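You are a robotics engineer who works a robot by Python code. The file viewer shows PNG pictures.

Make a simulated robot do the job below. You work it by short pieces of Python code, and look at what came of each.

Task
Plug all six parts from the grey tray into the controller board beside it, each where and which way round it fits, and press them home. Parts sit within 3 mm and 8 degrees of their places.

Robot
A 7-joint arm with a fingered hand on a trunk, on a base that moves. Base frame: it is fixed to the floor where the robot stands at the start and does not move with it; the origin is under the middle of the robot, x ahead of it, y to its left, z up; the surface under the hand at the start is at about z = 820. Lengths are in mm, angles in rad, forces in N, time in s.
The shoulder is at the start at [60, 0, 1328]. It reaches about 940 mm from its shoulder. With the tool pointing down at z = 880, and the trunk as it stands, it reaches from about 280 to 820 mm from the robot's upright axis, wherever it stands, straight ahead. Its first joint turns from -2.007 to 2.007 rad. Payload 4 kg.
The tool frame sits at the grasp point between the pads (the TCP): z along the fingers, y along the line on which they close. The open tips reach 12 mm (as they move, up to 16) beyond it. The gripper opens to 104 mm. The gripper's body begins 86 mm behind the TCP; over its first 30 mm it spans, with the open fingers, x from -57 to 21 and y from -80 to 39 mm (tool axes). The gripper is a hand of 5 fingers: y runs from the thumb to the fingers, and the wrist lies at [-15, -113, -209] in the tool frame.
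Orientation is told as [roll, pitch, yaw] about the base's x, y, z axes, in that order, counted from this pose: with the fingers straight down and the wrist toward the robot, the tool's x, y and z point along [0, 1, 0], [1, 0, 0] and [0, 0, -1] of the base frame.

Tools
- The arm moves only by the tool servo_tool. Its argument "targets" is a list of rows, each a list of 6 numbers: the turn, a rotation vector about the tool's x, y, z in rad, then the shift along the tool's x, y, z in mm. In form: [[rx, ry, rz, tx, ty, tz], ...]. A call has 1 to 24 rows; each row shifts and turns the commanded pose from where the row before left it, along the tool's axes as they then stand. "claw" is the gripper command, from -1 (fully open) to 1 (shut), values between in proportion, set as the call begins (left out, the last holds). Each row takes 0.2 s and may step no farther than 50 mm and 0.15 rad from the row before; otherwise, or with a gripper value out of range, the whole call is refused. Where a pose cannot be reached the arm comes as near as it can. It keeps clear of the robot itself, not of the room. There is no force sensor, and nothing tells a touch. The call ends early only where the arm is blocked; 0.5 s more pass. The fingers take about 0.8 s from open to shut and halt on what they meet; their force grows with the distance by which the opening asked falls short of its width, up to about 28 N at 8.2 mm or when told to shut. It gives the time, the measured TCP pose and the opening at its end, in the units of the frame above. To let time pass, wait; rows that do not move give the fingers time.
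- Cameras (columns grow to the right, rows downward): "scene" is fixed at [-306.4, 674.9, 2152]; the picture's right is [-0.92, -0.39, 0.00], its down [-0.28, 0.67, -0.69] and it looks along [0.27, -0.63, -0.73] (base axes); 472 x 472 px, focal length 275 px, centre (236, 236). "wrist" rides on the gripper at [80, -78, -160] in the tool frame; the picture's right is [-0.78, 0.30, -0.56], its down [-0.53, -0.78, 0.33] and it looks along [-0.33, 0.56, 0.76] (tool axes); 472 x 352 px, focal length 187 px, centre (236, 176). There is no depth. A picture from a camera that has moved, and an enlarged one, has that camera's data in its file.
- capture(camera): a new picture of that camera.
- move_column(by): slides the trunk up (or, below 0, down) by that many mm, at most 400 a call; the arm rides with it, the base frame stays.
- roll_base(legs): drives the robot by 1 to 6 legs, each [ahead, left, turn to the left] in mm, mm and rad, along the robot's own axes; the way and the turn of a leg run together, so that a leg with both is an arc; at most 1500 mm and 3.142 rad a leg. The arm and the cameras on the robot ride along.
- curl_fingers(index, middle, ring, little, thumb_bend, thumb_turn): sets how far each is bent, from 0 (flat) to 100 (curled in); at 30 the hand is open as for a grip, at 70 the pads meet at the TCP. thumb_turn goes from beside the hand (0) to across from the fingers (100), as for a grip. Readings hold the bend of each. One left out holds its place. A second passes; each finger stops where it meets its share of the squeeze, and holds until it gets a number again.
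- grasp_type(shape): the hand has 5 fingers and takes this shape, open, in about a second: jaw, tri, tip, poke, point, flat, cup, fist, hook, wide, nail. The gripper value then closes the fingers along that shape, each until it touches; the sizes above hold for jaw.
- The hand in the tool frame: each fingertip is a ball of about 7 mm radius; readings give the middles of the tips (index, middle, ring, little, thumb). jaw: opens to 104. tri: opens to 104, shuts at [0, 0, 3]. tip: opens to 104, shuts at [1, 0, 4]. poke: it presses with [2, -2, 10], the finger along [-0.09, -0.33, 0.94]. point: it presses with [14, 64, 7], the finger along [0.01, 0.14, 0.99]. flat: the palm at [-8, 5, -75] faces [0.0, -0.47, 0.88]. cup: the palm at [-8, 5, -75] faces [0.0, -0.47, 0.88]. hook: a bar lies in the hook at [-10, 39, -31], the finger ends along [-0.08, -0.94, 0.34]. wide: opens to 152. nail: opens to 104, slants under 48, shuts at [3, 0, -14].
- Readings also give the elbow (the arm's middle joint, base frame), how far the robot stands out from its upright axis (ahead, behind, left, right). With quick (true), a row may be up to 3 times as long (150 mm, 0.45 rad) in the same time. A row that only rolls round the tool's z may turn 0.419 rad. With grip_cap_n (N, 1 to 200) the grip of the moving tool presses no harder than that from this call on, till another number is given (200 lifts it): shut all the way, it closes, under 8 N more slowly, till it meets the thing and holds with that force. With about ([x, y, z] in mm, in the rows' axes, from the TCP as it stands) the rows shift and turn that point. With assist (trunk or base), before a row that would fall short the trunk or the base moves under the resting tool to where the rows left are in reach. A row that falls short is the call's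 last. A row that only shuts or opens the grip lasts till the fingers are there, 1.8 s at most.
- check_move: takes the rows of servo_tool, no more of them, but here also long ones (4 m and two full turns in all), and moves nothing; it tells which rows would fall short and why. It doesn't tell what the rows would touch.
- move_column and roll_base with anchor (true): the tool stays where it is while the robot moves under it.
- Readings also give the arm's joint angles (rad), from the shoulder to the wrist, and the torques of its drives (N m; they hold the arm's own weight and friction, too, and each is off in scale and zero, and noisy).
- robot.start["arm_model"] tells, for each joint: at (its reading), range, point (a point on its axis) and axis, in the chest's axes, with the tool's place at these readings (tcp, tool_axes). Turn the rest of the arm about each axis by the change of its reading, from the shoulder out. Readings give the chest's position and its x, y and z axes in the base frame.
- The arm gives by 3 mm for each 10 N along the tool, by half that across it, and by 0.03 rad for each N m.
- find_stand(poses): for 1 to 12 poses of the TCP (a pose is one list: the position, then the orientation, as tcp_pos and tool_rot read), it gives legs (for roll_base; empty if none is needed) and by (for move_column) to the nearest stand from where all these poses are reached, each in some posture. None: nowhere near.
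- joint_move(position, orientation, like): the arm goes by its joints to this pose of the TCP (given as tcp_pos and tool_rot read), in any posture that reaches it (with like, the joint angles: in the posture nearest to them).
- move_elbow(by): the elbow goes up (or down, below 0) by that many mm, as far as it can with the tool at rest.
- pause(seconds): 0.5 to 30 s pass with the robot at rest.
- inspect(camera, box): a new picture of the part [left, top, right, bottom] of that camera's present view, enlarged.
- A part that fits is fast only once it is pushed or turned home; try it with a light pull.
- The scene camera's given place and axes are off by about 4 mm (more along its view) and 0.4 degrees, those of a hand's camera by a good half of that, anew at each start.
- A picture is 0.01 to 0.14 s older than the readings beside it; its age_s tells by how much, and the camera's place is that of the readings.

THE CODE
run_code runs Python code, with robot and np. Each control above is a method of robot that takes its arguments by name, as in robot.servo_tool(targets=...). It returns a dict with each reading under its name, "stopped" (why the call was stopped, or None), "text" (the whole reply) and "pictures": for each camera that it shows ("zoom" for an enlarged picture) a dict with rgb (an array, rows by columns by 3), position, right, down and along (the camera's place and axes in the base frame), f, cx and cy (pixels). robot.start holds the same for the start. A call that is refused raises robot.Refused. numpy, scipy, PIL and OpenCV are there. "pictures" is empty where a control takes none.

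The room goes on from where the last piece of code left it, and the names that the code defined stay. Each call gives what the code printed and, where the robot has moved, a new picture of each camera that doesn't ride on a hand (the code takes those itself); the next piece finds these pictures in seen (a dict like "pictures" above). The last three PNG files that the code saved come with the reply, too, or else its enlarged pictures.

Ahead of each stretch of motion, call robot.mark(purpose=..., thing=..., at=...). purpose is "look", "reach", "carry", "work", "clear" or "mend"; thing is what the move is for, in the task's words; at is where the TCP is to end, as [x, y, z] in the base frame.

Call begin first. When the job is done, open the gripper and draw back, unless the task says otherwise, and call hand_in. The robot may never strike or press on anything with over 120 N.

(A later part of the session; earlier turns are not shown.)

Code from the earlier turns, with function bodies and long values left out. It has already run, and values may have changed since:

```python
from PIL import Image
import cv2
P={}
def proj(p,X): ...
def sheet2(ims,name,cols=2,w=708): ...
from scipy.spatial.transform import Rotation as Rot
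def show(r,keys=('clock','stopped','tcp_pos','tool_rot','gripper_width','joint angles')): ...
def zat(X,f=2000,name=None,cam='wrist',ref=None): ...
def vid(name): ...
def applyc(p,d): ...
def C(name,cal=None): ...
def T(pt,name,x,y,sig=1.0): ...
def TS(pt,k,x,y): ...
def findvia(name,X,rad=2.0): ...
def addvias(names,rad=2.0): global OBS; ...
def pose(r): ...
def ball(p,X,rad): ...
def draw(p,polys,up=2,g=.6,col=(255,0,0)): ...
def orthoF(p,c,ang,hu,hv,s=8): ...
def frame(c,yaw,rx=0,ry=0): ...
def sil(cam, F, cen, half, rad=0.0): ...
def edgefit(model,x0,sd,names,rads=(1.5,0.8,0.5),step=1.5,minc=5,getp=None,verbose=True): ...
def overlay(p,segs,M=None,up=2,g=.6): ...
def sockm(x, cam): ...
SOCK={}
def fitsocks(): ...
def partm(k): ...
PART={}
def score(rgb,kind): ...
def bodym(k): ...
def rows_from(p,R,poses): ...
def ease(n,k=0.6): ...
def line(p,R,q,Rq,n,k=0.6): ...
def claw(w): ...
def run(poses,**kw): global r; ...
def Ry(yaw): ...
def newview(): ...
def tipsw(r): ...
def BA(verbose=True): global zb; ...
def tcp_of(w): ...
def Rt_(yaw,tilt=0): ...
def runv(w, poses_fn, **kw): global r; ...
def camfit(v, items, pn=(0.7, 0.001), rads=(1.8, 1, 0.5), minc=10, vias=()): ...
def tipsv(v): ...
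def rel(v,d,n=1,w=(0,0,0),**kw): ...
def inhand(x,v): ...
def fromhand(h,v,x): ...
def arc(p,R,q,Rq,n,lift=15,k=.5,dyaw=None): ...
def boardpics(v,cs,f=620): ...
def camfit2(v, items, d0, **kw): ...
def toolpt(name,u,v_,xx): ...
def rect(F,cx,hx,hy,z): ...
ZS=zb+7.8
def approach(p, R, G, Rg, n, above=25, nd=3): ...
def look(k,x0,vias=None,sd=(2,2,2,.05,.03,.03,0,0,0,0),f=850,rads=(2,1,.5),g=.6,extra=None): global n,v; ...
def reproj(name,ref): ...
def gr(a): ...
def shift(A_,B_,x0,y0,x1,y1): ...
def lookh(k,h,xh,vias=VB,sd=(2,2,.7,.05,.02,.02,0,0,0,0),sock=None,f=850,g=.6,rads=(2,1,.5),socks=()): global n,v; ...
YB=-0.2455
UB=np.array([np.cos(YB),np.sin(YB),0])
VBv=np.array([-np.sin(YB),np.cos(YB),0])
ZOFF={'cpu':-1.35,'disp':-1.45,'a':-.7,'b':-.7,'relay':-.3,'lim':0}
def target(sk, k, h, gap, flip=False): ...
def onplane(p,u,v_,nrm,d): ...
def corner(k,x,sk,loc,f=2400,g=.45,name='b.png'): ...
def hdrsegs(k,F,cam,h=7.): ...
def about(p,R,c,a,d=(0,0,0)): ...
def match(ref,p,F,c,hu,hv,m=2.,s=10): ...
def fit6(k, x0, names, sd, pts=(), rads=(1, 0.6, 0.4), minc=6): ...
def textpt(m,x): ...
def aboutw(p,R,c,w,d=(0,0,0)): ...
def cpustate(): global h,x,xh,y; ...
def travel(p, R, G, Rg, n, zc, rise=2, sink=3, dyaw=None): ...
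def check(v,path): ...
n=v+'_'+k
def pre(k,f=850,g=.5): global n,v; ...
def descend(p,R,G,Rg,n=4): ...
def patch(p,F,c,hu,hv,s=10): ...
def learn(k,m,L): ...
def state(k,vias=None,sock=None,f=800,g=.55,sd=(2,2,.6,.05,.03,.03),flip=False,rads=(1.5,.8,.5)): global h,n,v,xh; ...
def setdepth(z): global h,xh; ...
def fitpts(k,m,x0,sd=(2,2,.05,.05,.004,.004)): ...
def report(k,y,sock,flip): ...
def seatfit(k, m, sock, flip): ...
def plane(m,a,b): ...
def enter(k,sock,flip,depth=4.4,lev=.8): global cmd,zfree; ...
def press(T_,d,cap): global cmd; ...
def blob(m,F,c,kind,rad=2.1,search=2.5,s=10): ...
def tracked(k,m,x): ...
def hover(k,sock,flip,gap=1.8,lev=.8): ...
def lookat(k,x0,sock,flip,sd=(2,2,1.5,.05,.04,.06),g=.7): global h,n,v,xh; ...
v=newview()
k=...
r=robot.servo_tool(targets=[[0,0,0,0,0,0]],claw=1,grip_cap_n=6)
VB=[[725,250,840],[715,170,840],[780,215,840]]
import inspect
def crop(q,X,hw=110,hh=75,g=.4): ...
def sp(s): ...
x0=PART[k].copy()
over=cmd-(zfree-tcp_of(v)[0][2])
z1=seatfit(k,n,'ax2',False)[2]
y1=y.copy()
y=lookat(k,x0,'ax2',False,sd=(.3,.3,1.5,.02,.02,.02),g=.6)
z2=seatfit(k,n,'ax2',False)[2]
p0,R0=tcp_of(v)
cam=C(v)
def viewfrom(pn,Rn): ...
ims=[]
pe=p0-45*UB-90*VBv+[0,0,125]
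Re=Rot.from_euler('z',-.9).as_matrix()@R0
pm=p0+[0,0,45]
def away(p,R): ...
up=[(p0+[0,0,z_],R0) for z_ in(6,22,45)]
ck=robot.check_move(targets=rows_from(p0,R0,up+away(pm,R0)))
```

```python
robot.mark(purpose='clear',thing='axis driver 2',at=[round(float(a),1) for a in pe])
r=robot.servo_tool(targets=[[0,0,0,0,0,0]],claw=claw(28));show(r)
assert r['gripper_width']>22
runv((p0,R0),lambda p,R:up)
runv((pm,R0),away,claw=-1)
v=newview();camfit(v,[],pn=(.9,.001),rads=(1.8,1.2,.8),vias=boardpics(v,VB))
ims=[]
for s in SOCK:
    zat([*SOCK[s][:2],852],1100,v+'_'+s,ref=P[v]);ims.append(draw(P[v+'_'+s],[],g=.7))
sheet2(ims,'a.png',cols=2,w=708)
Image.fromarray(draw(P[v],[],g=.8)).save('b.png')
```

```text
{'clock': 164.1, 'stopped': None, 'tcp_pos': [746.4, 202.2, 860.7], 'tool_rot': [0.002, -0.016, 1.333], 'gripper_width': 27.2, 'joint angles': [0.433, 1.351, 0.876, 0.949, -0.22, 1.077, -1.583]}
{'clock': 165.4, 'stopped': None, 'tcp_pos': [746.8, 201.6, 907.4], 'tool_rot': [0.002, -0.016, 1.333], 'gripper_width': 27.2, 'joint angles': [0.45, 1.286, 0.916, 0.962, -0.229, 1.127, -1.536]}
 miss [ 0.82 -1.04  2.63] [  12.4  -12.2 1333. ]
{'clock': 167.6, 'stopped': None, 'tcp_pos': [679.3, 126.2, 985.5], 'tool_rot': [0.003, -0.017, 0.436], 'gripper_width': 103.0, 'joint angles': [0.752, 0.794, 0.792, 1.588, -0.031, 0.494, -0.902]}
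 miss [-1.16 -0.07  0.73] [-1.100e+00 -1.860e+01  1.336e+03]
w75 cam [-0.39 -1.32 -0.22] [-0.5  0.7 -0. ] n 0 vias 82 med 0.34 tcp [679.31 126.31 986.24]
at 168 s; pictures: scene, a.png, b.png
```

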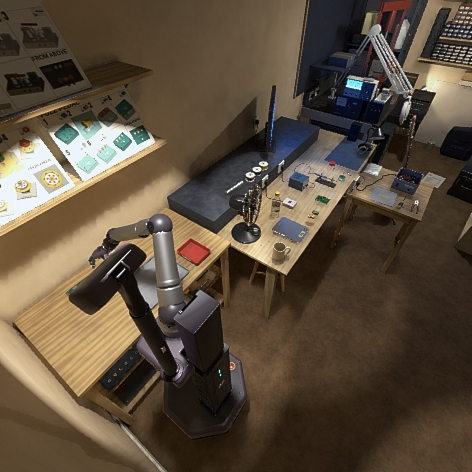

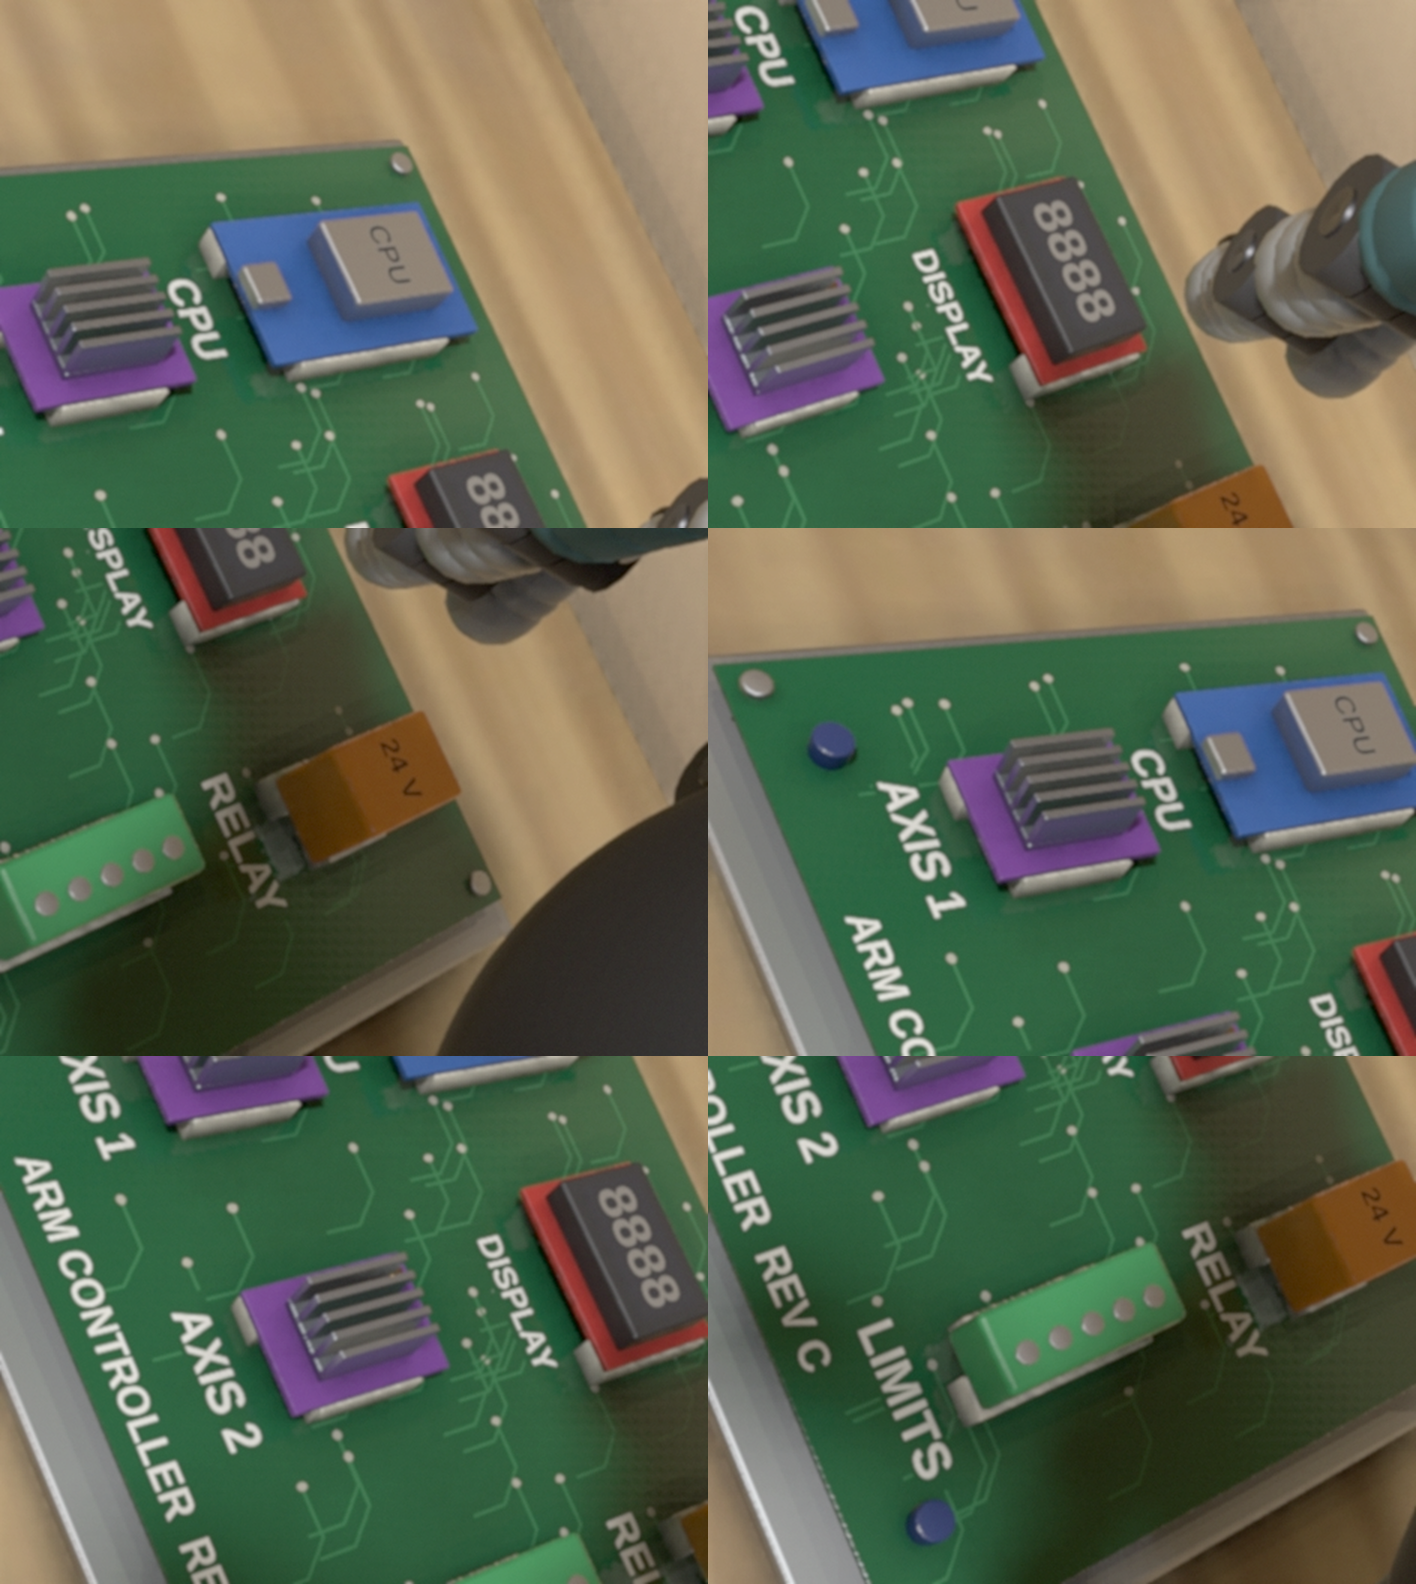

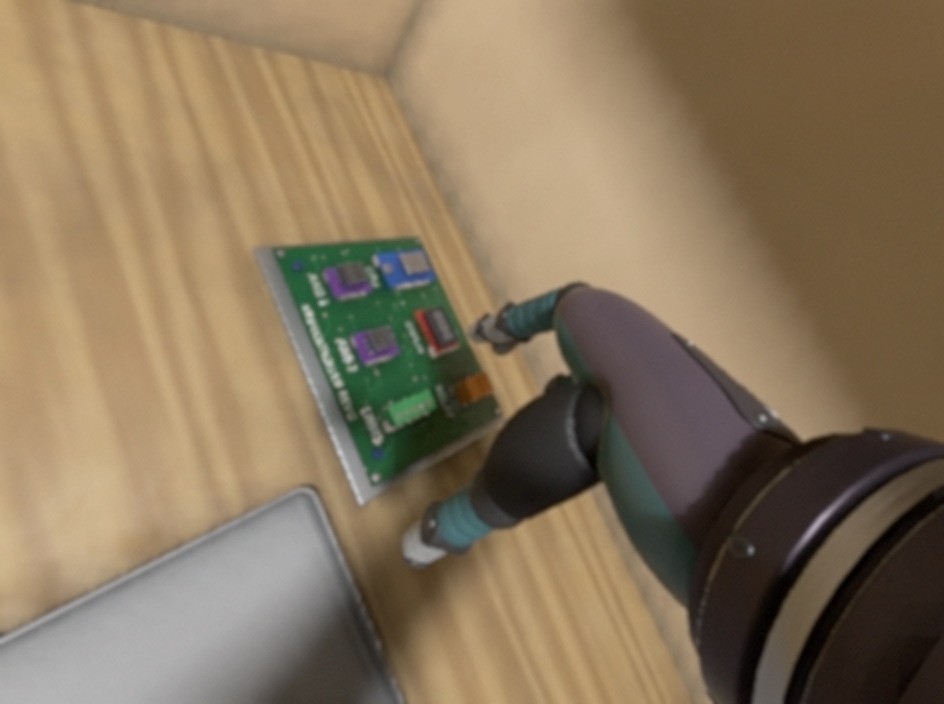

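```python
R0=np.array([[0,1,0],[1,0,0],[0,0,-1.]]).T
ims=[]
for kk,s_ in(('cpu','cpu'),('disp','disp'),('relay','relay'),('b','ax1'),('a','ax2'),('lim','lim')):
    m=v+'_'+s_;fl=bool(SOCK[s_][5]<SOCK[s_][6]);print(kk,'flip',fl)
    x0=PART[kk].copy();x0[:2]=SOCK[s_][:2];x0[2]=ZS+.3-ZOFF[kk];x0[3]=YB+(np.pi if fl else 0);x0[4:6]=0
    y_=x0
    try:
        pts=tracked(kk,m,y_);y_,s=fit6(kk,y_,[m],(.3,.3,1.5,.02,.02,.02),pts,rads=(2,1.2,.8,.5));print('   pts',len(pts),end='');report(kk,y_,s_,fl)
    except Exception as e:print(e)
    p=C(m);ims.append(overlay(p,partm(kk)(x0,p['position']),[],g=.7))
sheet2(ims,'a.png',cols=2,w=708)
z=robot.inspect(camera='scene',box=[110,220,230,320])['pictures']['zoom']
a0=robot.start['pictures']['scene']['rgb'];a1=robot.capture(camera='scene')['pictures']['scene']['rgb']
sheet2([a0,a1],'b.png',cols=2,w=708);Image.fromarray(z['rgb']).resize((944,int(944*z['rgb'].shape[0]/z['rgb'].shape[1]))).save('c.png')
```

```text
cpu flip False
   pts 0   yaw -0.0107 tilt [ 0.01  -0.019] pins [[0.15, -0.28, -4.42], [0.16, 0.27, -5.4], [-0.15, -0.21, -4.83], [-0.14, 0.19, -5.54]]
disp flip True
   pts 2   yaw 0.0161 tilt [-0.001 -0.023] pins [[0.15, -0.03, -5.44], [0.14, 0.37, -6.01], [-0.46, 0.05, -5.52], [-0.47, 0.29, -5.86]]
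relay flip False
   pts 2   yaw 0.0081 tilt [-0.007  0.078] pins [[-0.9, 0.12, -8.53], [-0.83, -0.06, -6.74], [-0.77, 0.09, -8.04], [-0.73, -0.02, -7.03]]
b flip False
   pts 1   yaw 0.0023 tilt [ 0.005 -0.009] pins [[0.22, 0.04, -6.09], [0.22, -0.02, -6.35], [0.26, 0.03, -6.23], [0.26, -0.01, -6.4]]
a flip False
   pts 1   yaw -0.0025 tilt [ 0.011 -0.022] pins [[-0.1, 0.2, -5.93], [-0.09, 0.27, -6.58], [-0.14, 0.21, -6.26], [-0.14, 0.26, -6.68]]
lim flip True
   pts 5   yaw 0.0076 tilt [-0.01  -0.007] pins [[0.57, -0.0, -7.01], [0.56, 0.28, -7.26], [0.49, 0.03, -6.94], [0.49, 0.24, -7.12]]
at 168 s; pictures: a.png, b.png, c.png
```

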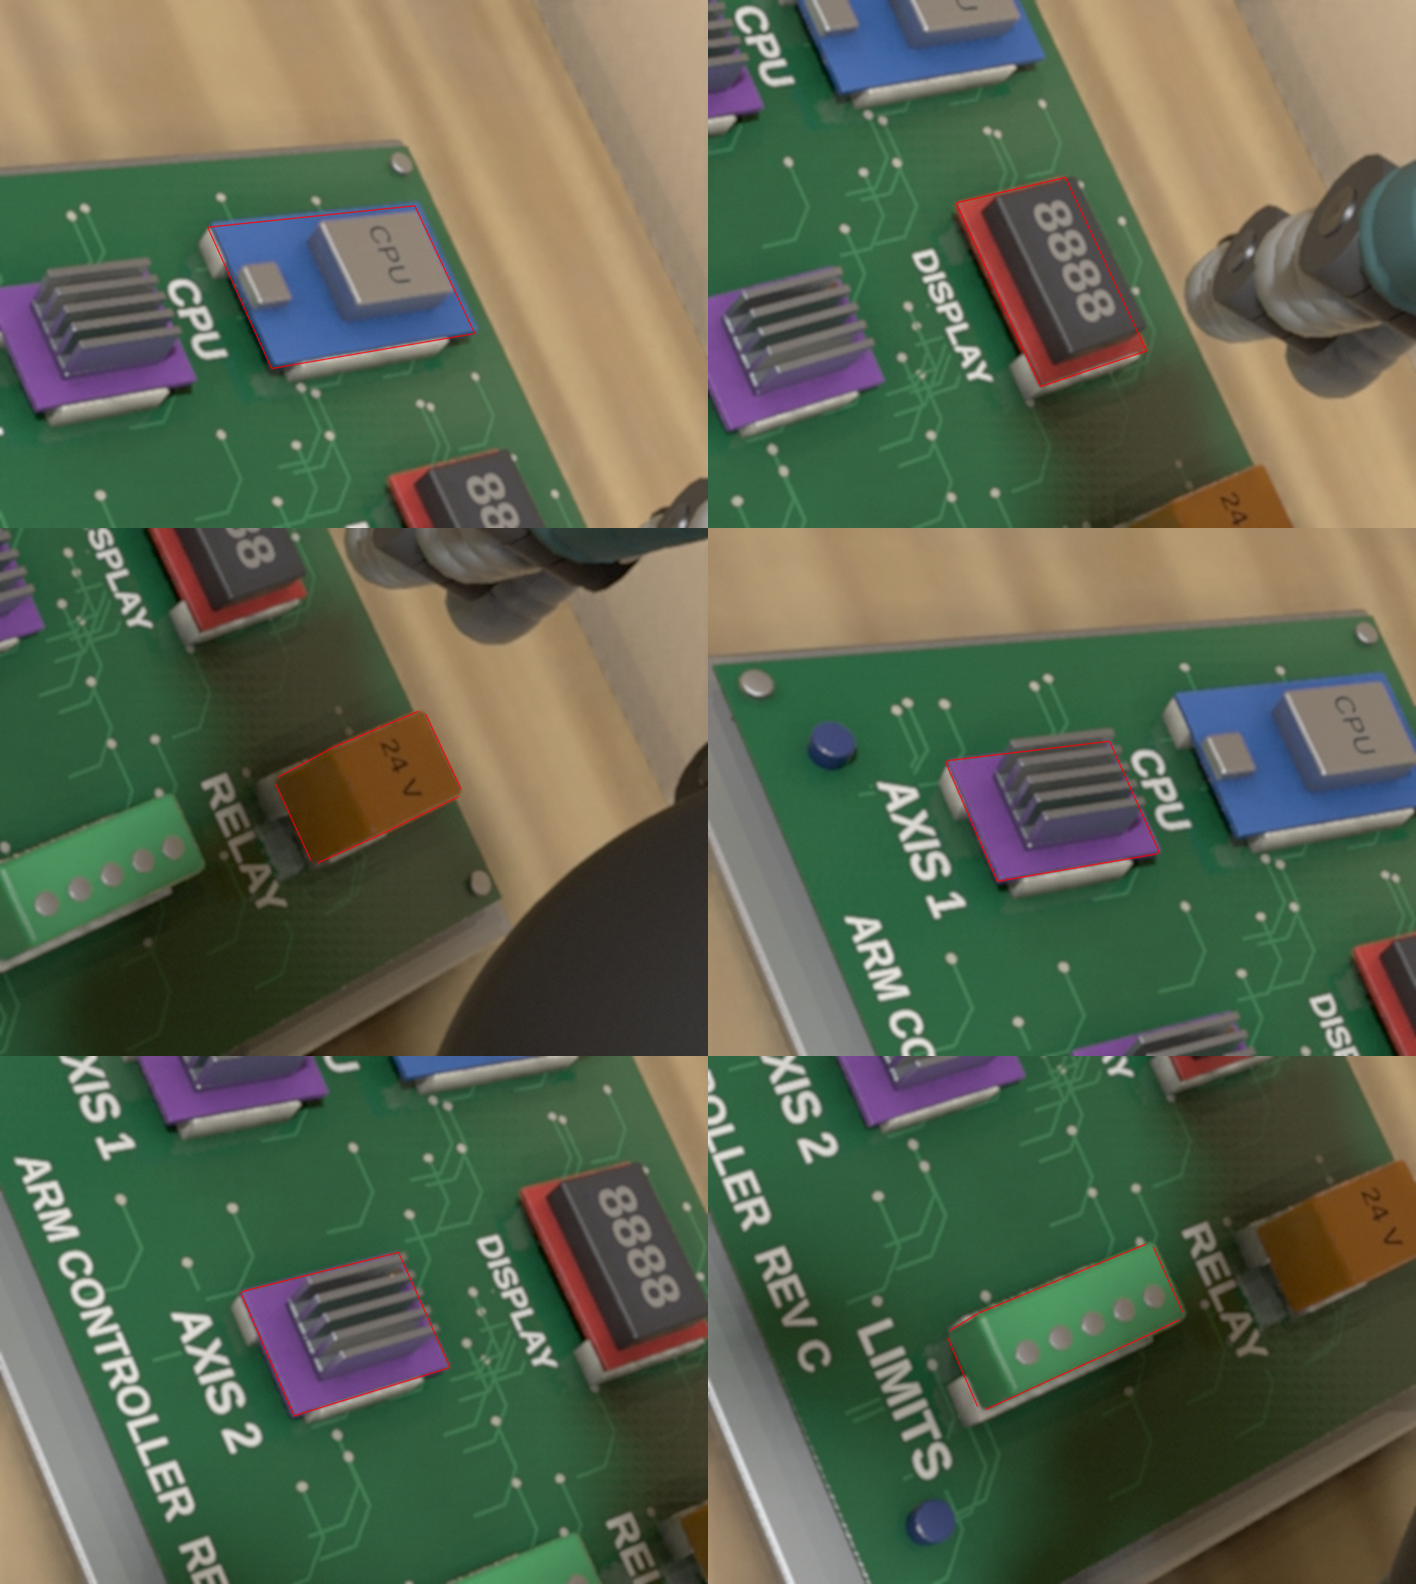

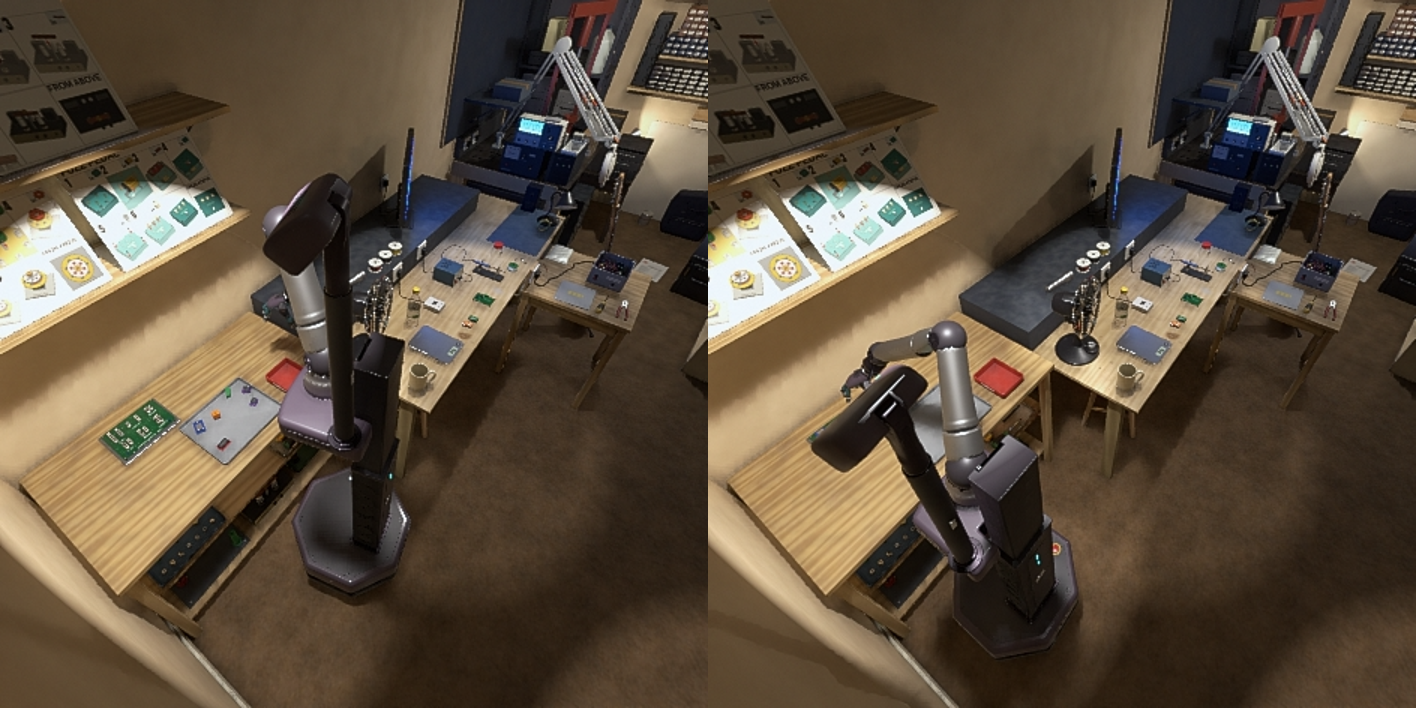

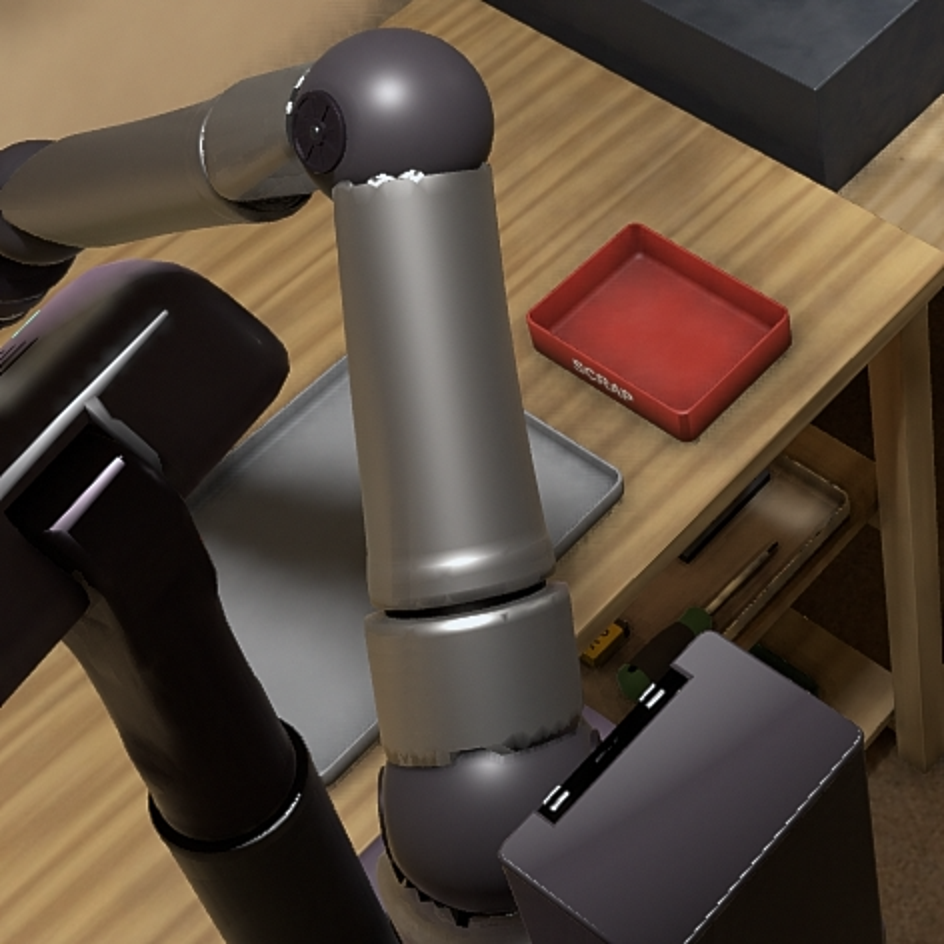

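```python
print([q for q in P if 'cpu' in q])
ims=[]
for kk,s_ in(('cpu','cpu'),('disp','disp'),('relay','relay'),('lim','lim')):
    fl=bool(SOCK[s_][5]<SOCK[s_][6]);m=v+'_'+s_+'2';zat([*SOCK[s_][:2],852],2000,m,ref=P[v])
    x0=PART[kk].copy();x0[:2]=SOCK[s_][:2];x0[2]=ZS+.3-ZOFF[kk];x0[3]=YB+(np.pi if fl else 0);x0[4:6]=0
    for nm in([m],['w55_'+s_],[m,'w55_'+s_]):
        y_,s=fit6(kk,x0,nm,(.6,.6,1.5,.02,.02,.02),[],rads=(2,1.2,.8,.5));print(kk,nm,PART[kk][6:].round(1),s[:3].round(2));report(kk,y_,s_,fl)
    if kk in('cpu','disp'):
        for q in(m,'w55_'+s_):
            p=C(q);ims.append(overlay(p,partm(kk)(x0,p['position'])+[e for e in sockm(SOCK[s_],p['position']) if e[0][1]==0],[],g=.6))
sheet2(ims,'a.png',cols=2,w=800)
Image.fromarray(draw(P[v+'_cpu2'],[],g=.6)).save('b.png')
```

```text
['s_cpu', 'w0_cpu', 'w1_cpu', 'w2_cpu', 'w2s_cpu', 'w3_cpu', 'w4_cpu', 'w5_cpu', 'w6_cpu', 'w7_cpu', 'w8_cpu', 'w9_cpu', 'w10_cpu', 'w11_cpu', 'w12_cpu', 'w13_cpu', 'w14_cpu', 'w15_cpu', 'w16_cpu', 'w17_cpu', 'w18_cpu', 'w19_cpu', 'w20_cpu', 'w21_cpu', 'w22_cpu', 'w23_cpu', 'w24_cpu', 'w25_cpu', 'w55_cpu', 'w75_cpu']
cpu ['w75_cpu2'] [58.  35.9  0.3  0. ] [0.34 0.12 0.4 ]
   yaw -0.0063 tilt [ 0.004 -0.011] pins [[-0.39, -0.36, -4.54], [-0.39, -0.04, -5.08], [-0.57, -0.32, -4.72], [-0.57, -0.08, -5.11]]
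cpu ['w55_cpu'] [58.  35.9  0.3  0. ] [0.09 0.1  0.6 ]
   yaw -0.0012 tilt [-0.005  0.008] pins [[0.26, -0.22, -5.65], [0.26, -0.16, -5.24], [0.23, -0.22, -5.46], [0.23, -0.17, -5.16]]
cpu ['w75_cpu2', 'w55_cpu'] [58.  35.9  0.3  0. ] [0.1  0.03 0.11]
   yaw -0.006 tilt [ 0.004 -0.01 ] pins [[-0.38, -0.34, -4.56], [-0.38, -0.04, -5.09], [-0.55, -0.3, -4.74], [-0.55, -0.08, -5.13]]
disp ['w75_disp2'] [32.1 46.2  0.1  0. ] [0.31 0.03 0.38]
   yaw 0.0071 tilt [0.007 0.034] pins [[0.06, 0.09, -7.04], [0.04, 0.27, -6.18], [-0.21, 0.13, -7.15], [-0.22, 0.24, -6.63]]
disp ['w55_disp'] [32.1 46.2  0.1  0. ] [0.03 0.04 0.23]
   yaw 0.0101 tilt [-0.025 -0.009] pins [[0.32, 0.12, -5.59], [0.31, 0.37, -5.8], [-0.06, 0.16, -4.69], [-0.06, 0.31, -4.82]]
Traceback (most recent call last):
  File "code121", line 7, in <module>
    y_,s=fit6(kk,x0,nm,(.6,.6,1.5,.02,.02,.02),[],rads=(2,1.2,.8,.5));print(kk,nm,PART[kk][6:].round(1),s[:3].round(2));report(kk,y_,s_,fl)
         ~~~~^^^^^^^^^^^^^^^^^^^^^^^^^^^^^^^^^^^^^^^^^^^^^^^^^^^^^^^^
  File "code55", line 20, in fit6
    s=least_squares(f,(x[:6]-x0[:6])/sd);x[:6]=x0[:6]+s.x*sd
  File "code55", line 15, in f
    A=np.array([E[kk][1] for kk in ks]);B=np.array([E[kk][2] for kk in ks])
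                ~^^^^
KeyError: (1, 1, -1)
at 168 s; pictures: 577_zoom.png, 578_zoom.png
```

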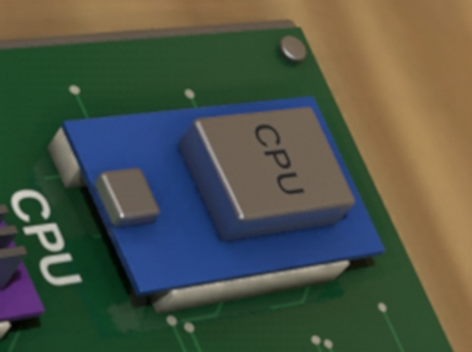

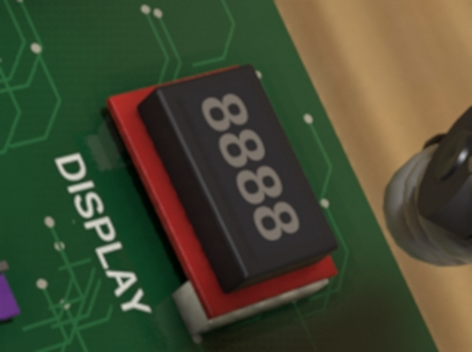

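```python
kk=s_='cpu'
x0=PART[kk].copy();x0[:2]=SOCK[s_][:2];x0[2]=ZS+1.6;x0[3]=YB;x0[4:6]=0
for q in('w20_cpu','w21_cpu','w22_cpu','w23_cpu','w24_cpu','w25_cpu','w55_cpu','w75_cpu2'):
    try:
        y_,s=fit6(kk,x0,[q],(.4,.4,2.5,.02,.02,.02),[],rads=(2.5,1.2,.8,.5));print(q,'edge plane over rim',round(y_[2]-ZS,2),s[2].round(2),'tcp',tcp_of(q[:3])[0].round(1));report(kk,y_,s_,False)
    except Exception as e:print(q,repr(e))
sheet2([draw(P[q],[],g=.55) for q in('w22_cpu','w23_cpu','w24_cpu','w25_cpu','w55_cpu','w75_cpu2')],'a.png',cols=2,w=708)
o_=np.array([*SOCK['cpu'][:2],ZS])
zat(o_-24*UB-17*VBv,5000,v+'_c1',ref=P[v]);zat(np.array([*SOCK['ax1'][:2],ZS])-12*UB-13*VBv,5000,v+'_c2',ref=P[v])
zat(o_-28*UB+14*VBv,5000,v+'_c3',ref=P[v]);zat(o_+22*UB-17*VBv,5000,v+'_c4',ref=P[v])
sheet2([draw(P[v+'_c%d'%i],[],g=.5) for i in(1,2,3,4)],'b.png',cols=2,w=708)
```

```text
w20_cpu edge plane over rim 6.41 0.62 tcp [832.3 249.2 864.2]
   yaw 0.0094 tilt [-0.012  0.009] pins [[0.4, -0.32, -0.99], [0.4, -0.8, -0.52], [0.66, -0.38, -0.6], [0.66, -0.73, -0.25]]
w21_cpu edge plane over rim 5.56 0.62 tcp [832.5 249.3 863.5]
   yaw 0.0111 tilt [-0.013  0.027] pins [[0.27, -0.35, -2.3], [0.29, -0.91, -0.93], [0.59, -0.43, -1.76], [0.6, -0.83, -0.76]]
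w22_cpu edge plane over rim 4.62 0.63 tcp [832.4 249.4 862.2]
   yaw 0.0132 tilt [-0.016  0.015] pins [[0.32, -0.15, -2.98], [0.33, -0.81, -2.22], [0.7, -0.24, -2.42], [0.7, -0.72, -1.88]]
w23_cpu edge plane over rim 1.65 0.65 tcp [831.9 249.2 858.2]
   yaw 0.0051 tilt [-0.021 -0.011] pins [[0.51, 0.08, -5.35], [0.52, -0.19, -5.94], [0.65, 0.05, -4.84], [0.66, -0.14, -5.26]]
w24_cpu edge plane over rim 1.65 0.65 tcp [832.1 248.9 858.1]
   yaw 0.0086 tilt [-0.018 -0.017] pins [[0.64, 0.15, -5.18], [0.65, -0.3, -6.02], [0.88, 0.09, -4.8], [0.89, -0.23, -5.41]]
w25_cpu edge plane over rim 1.46 0.65 tcp [832.  249.5 858.5]
   yaw 0.0085 tilt [-0.019 -0.013] pins [[0.59, 0.13, -5.49], [0.59, -0.31, -6.13], [0.82, 0.07, -5.04], [0.83, -0.24, -5.51]]
w55_cpu edge plane over rim 1.93 0.59 tcp [724.8 138.5 899.4]
   yaw -0.0016 tilt [-0.003  0.006] pins [[0.25, -0.27, -5.27], [0.25, -0.19, -4.96], [0.21, -0.26, -5.14], [0.21, -0.2, -4.92]]
w75_cpu2 edge plane over rim 1.98 0.34 tcp [679.3 126.3 986.2]
   yaw -0.0065 tilt [ 0.005 -0.011] pins [[-0.27, -0.28, -4.67], [-0.26, 0.05, -5.24], [-0.45, -0.24, -4.88], [-0.44, 0.0, -5.29]]
at 168 s; pictures: a.png, b.png
```

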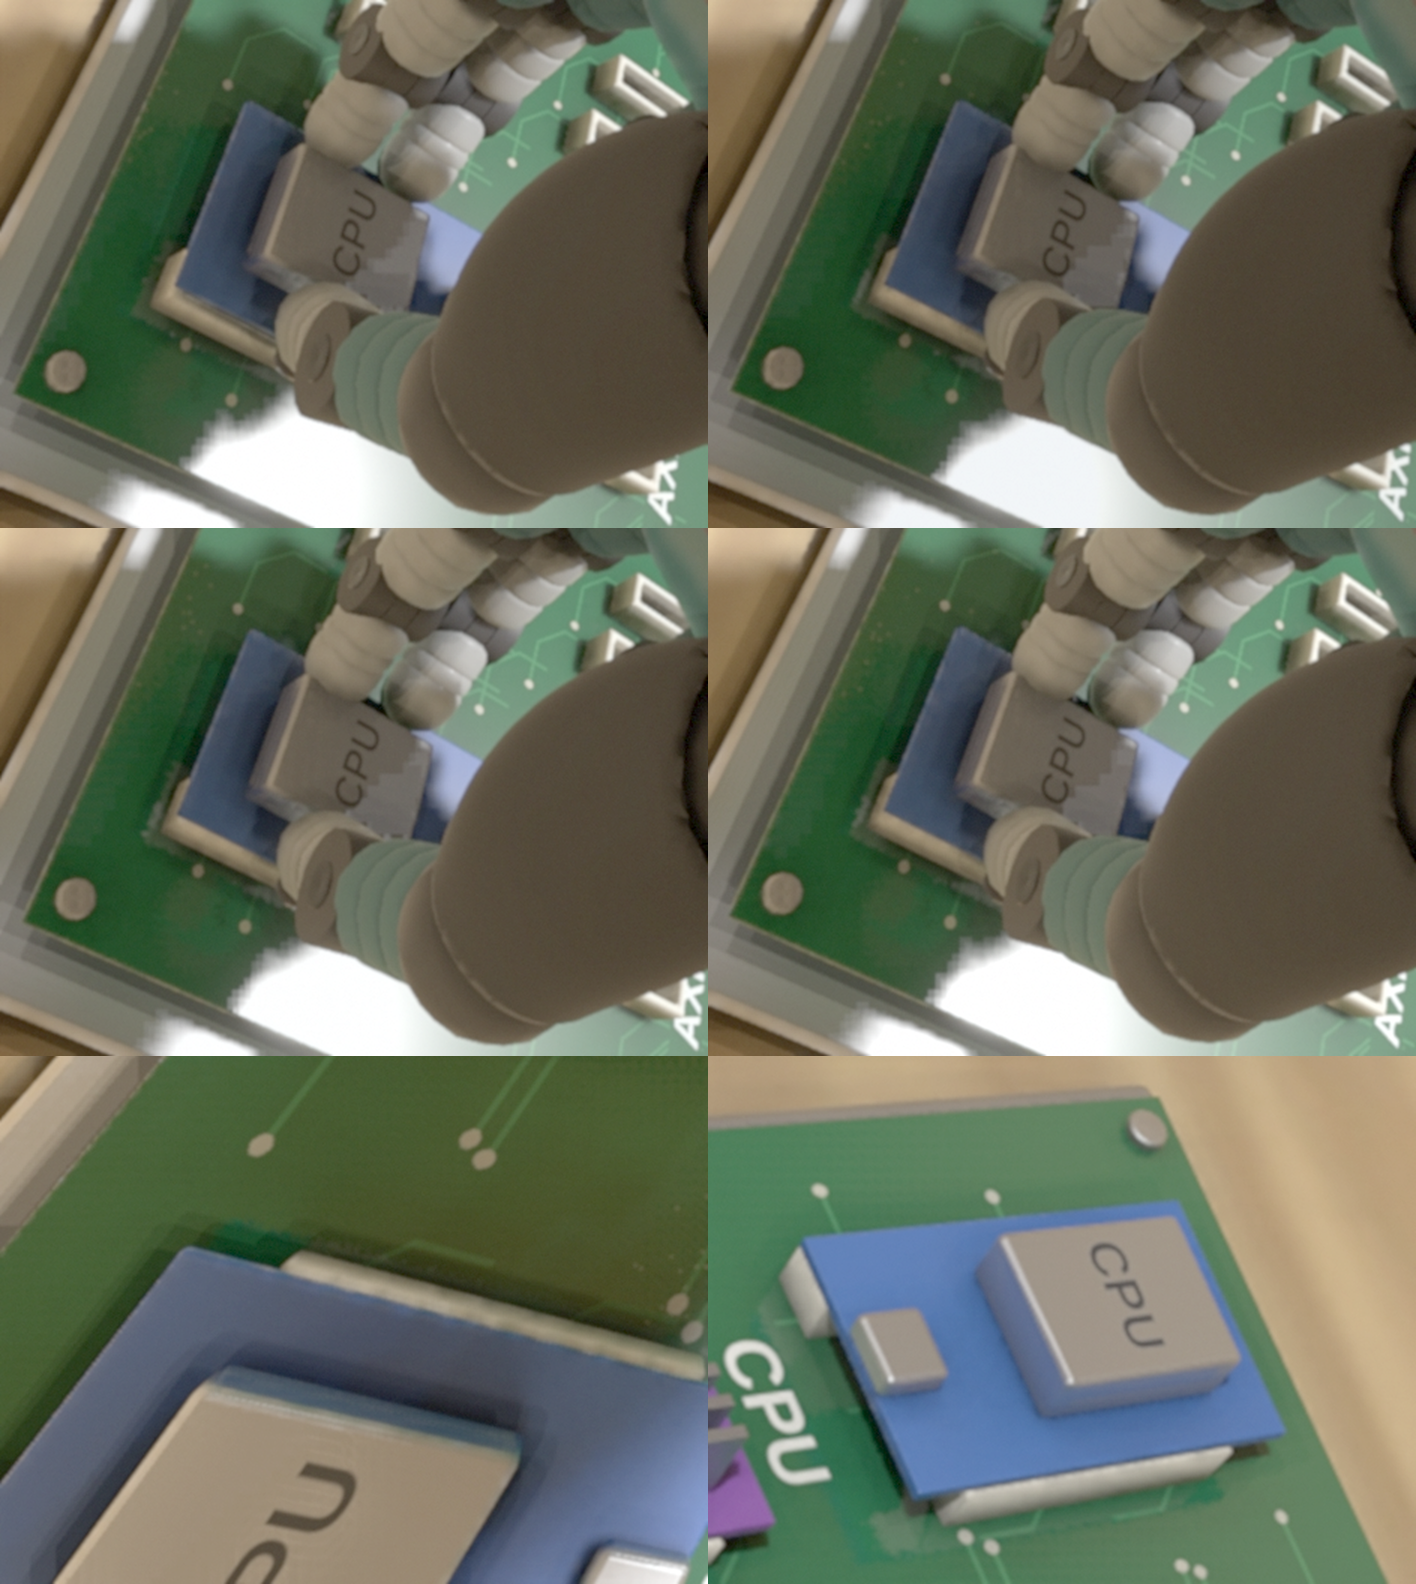

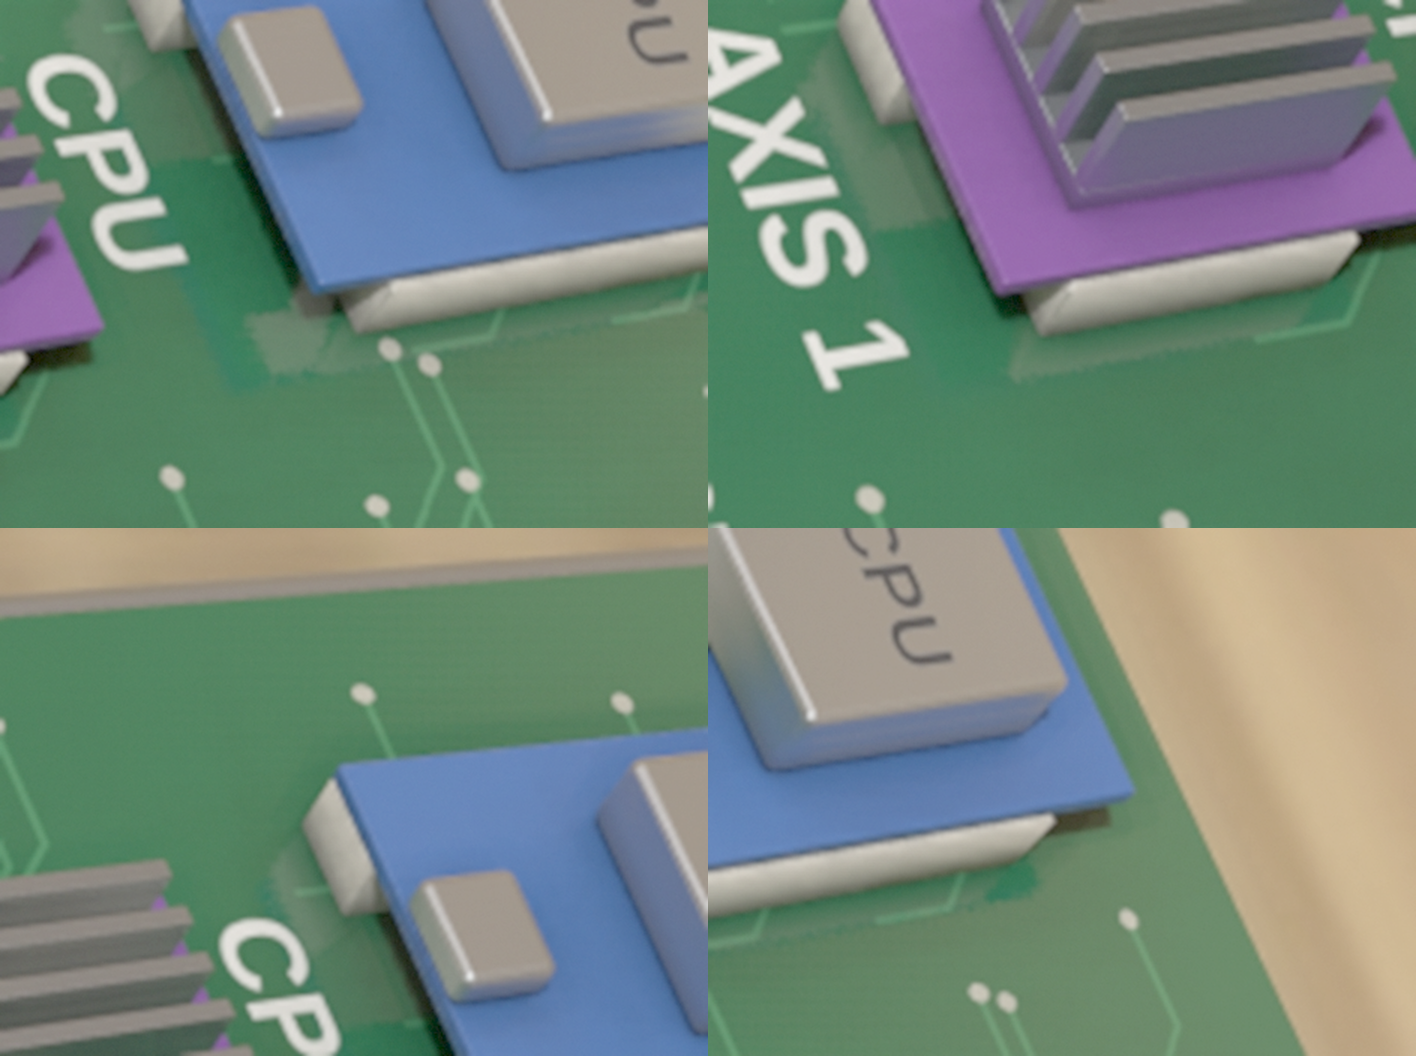

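Request:
hand_in()

```text
Handed in.
```

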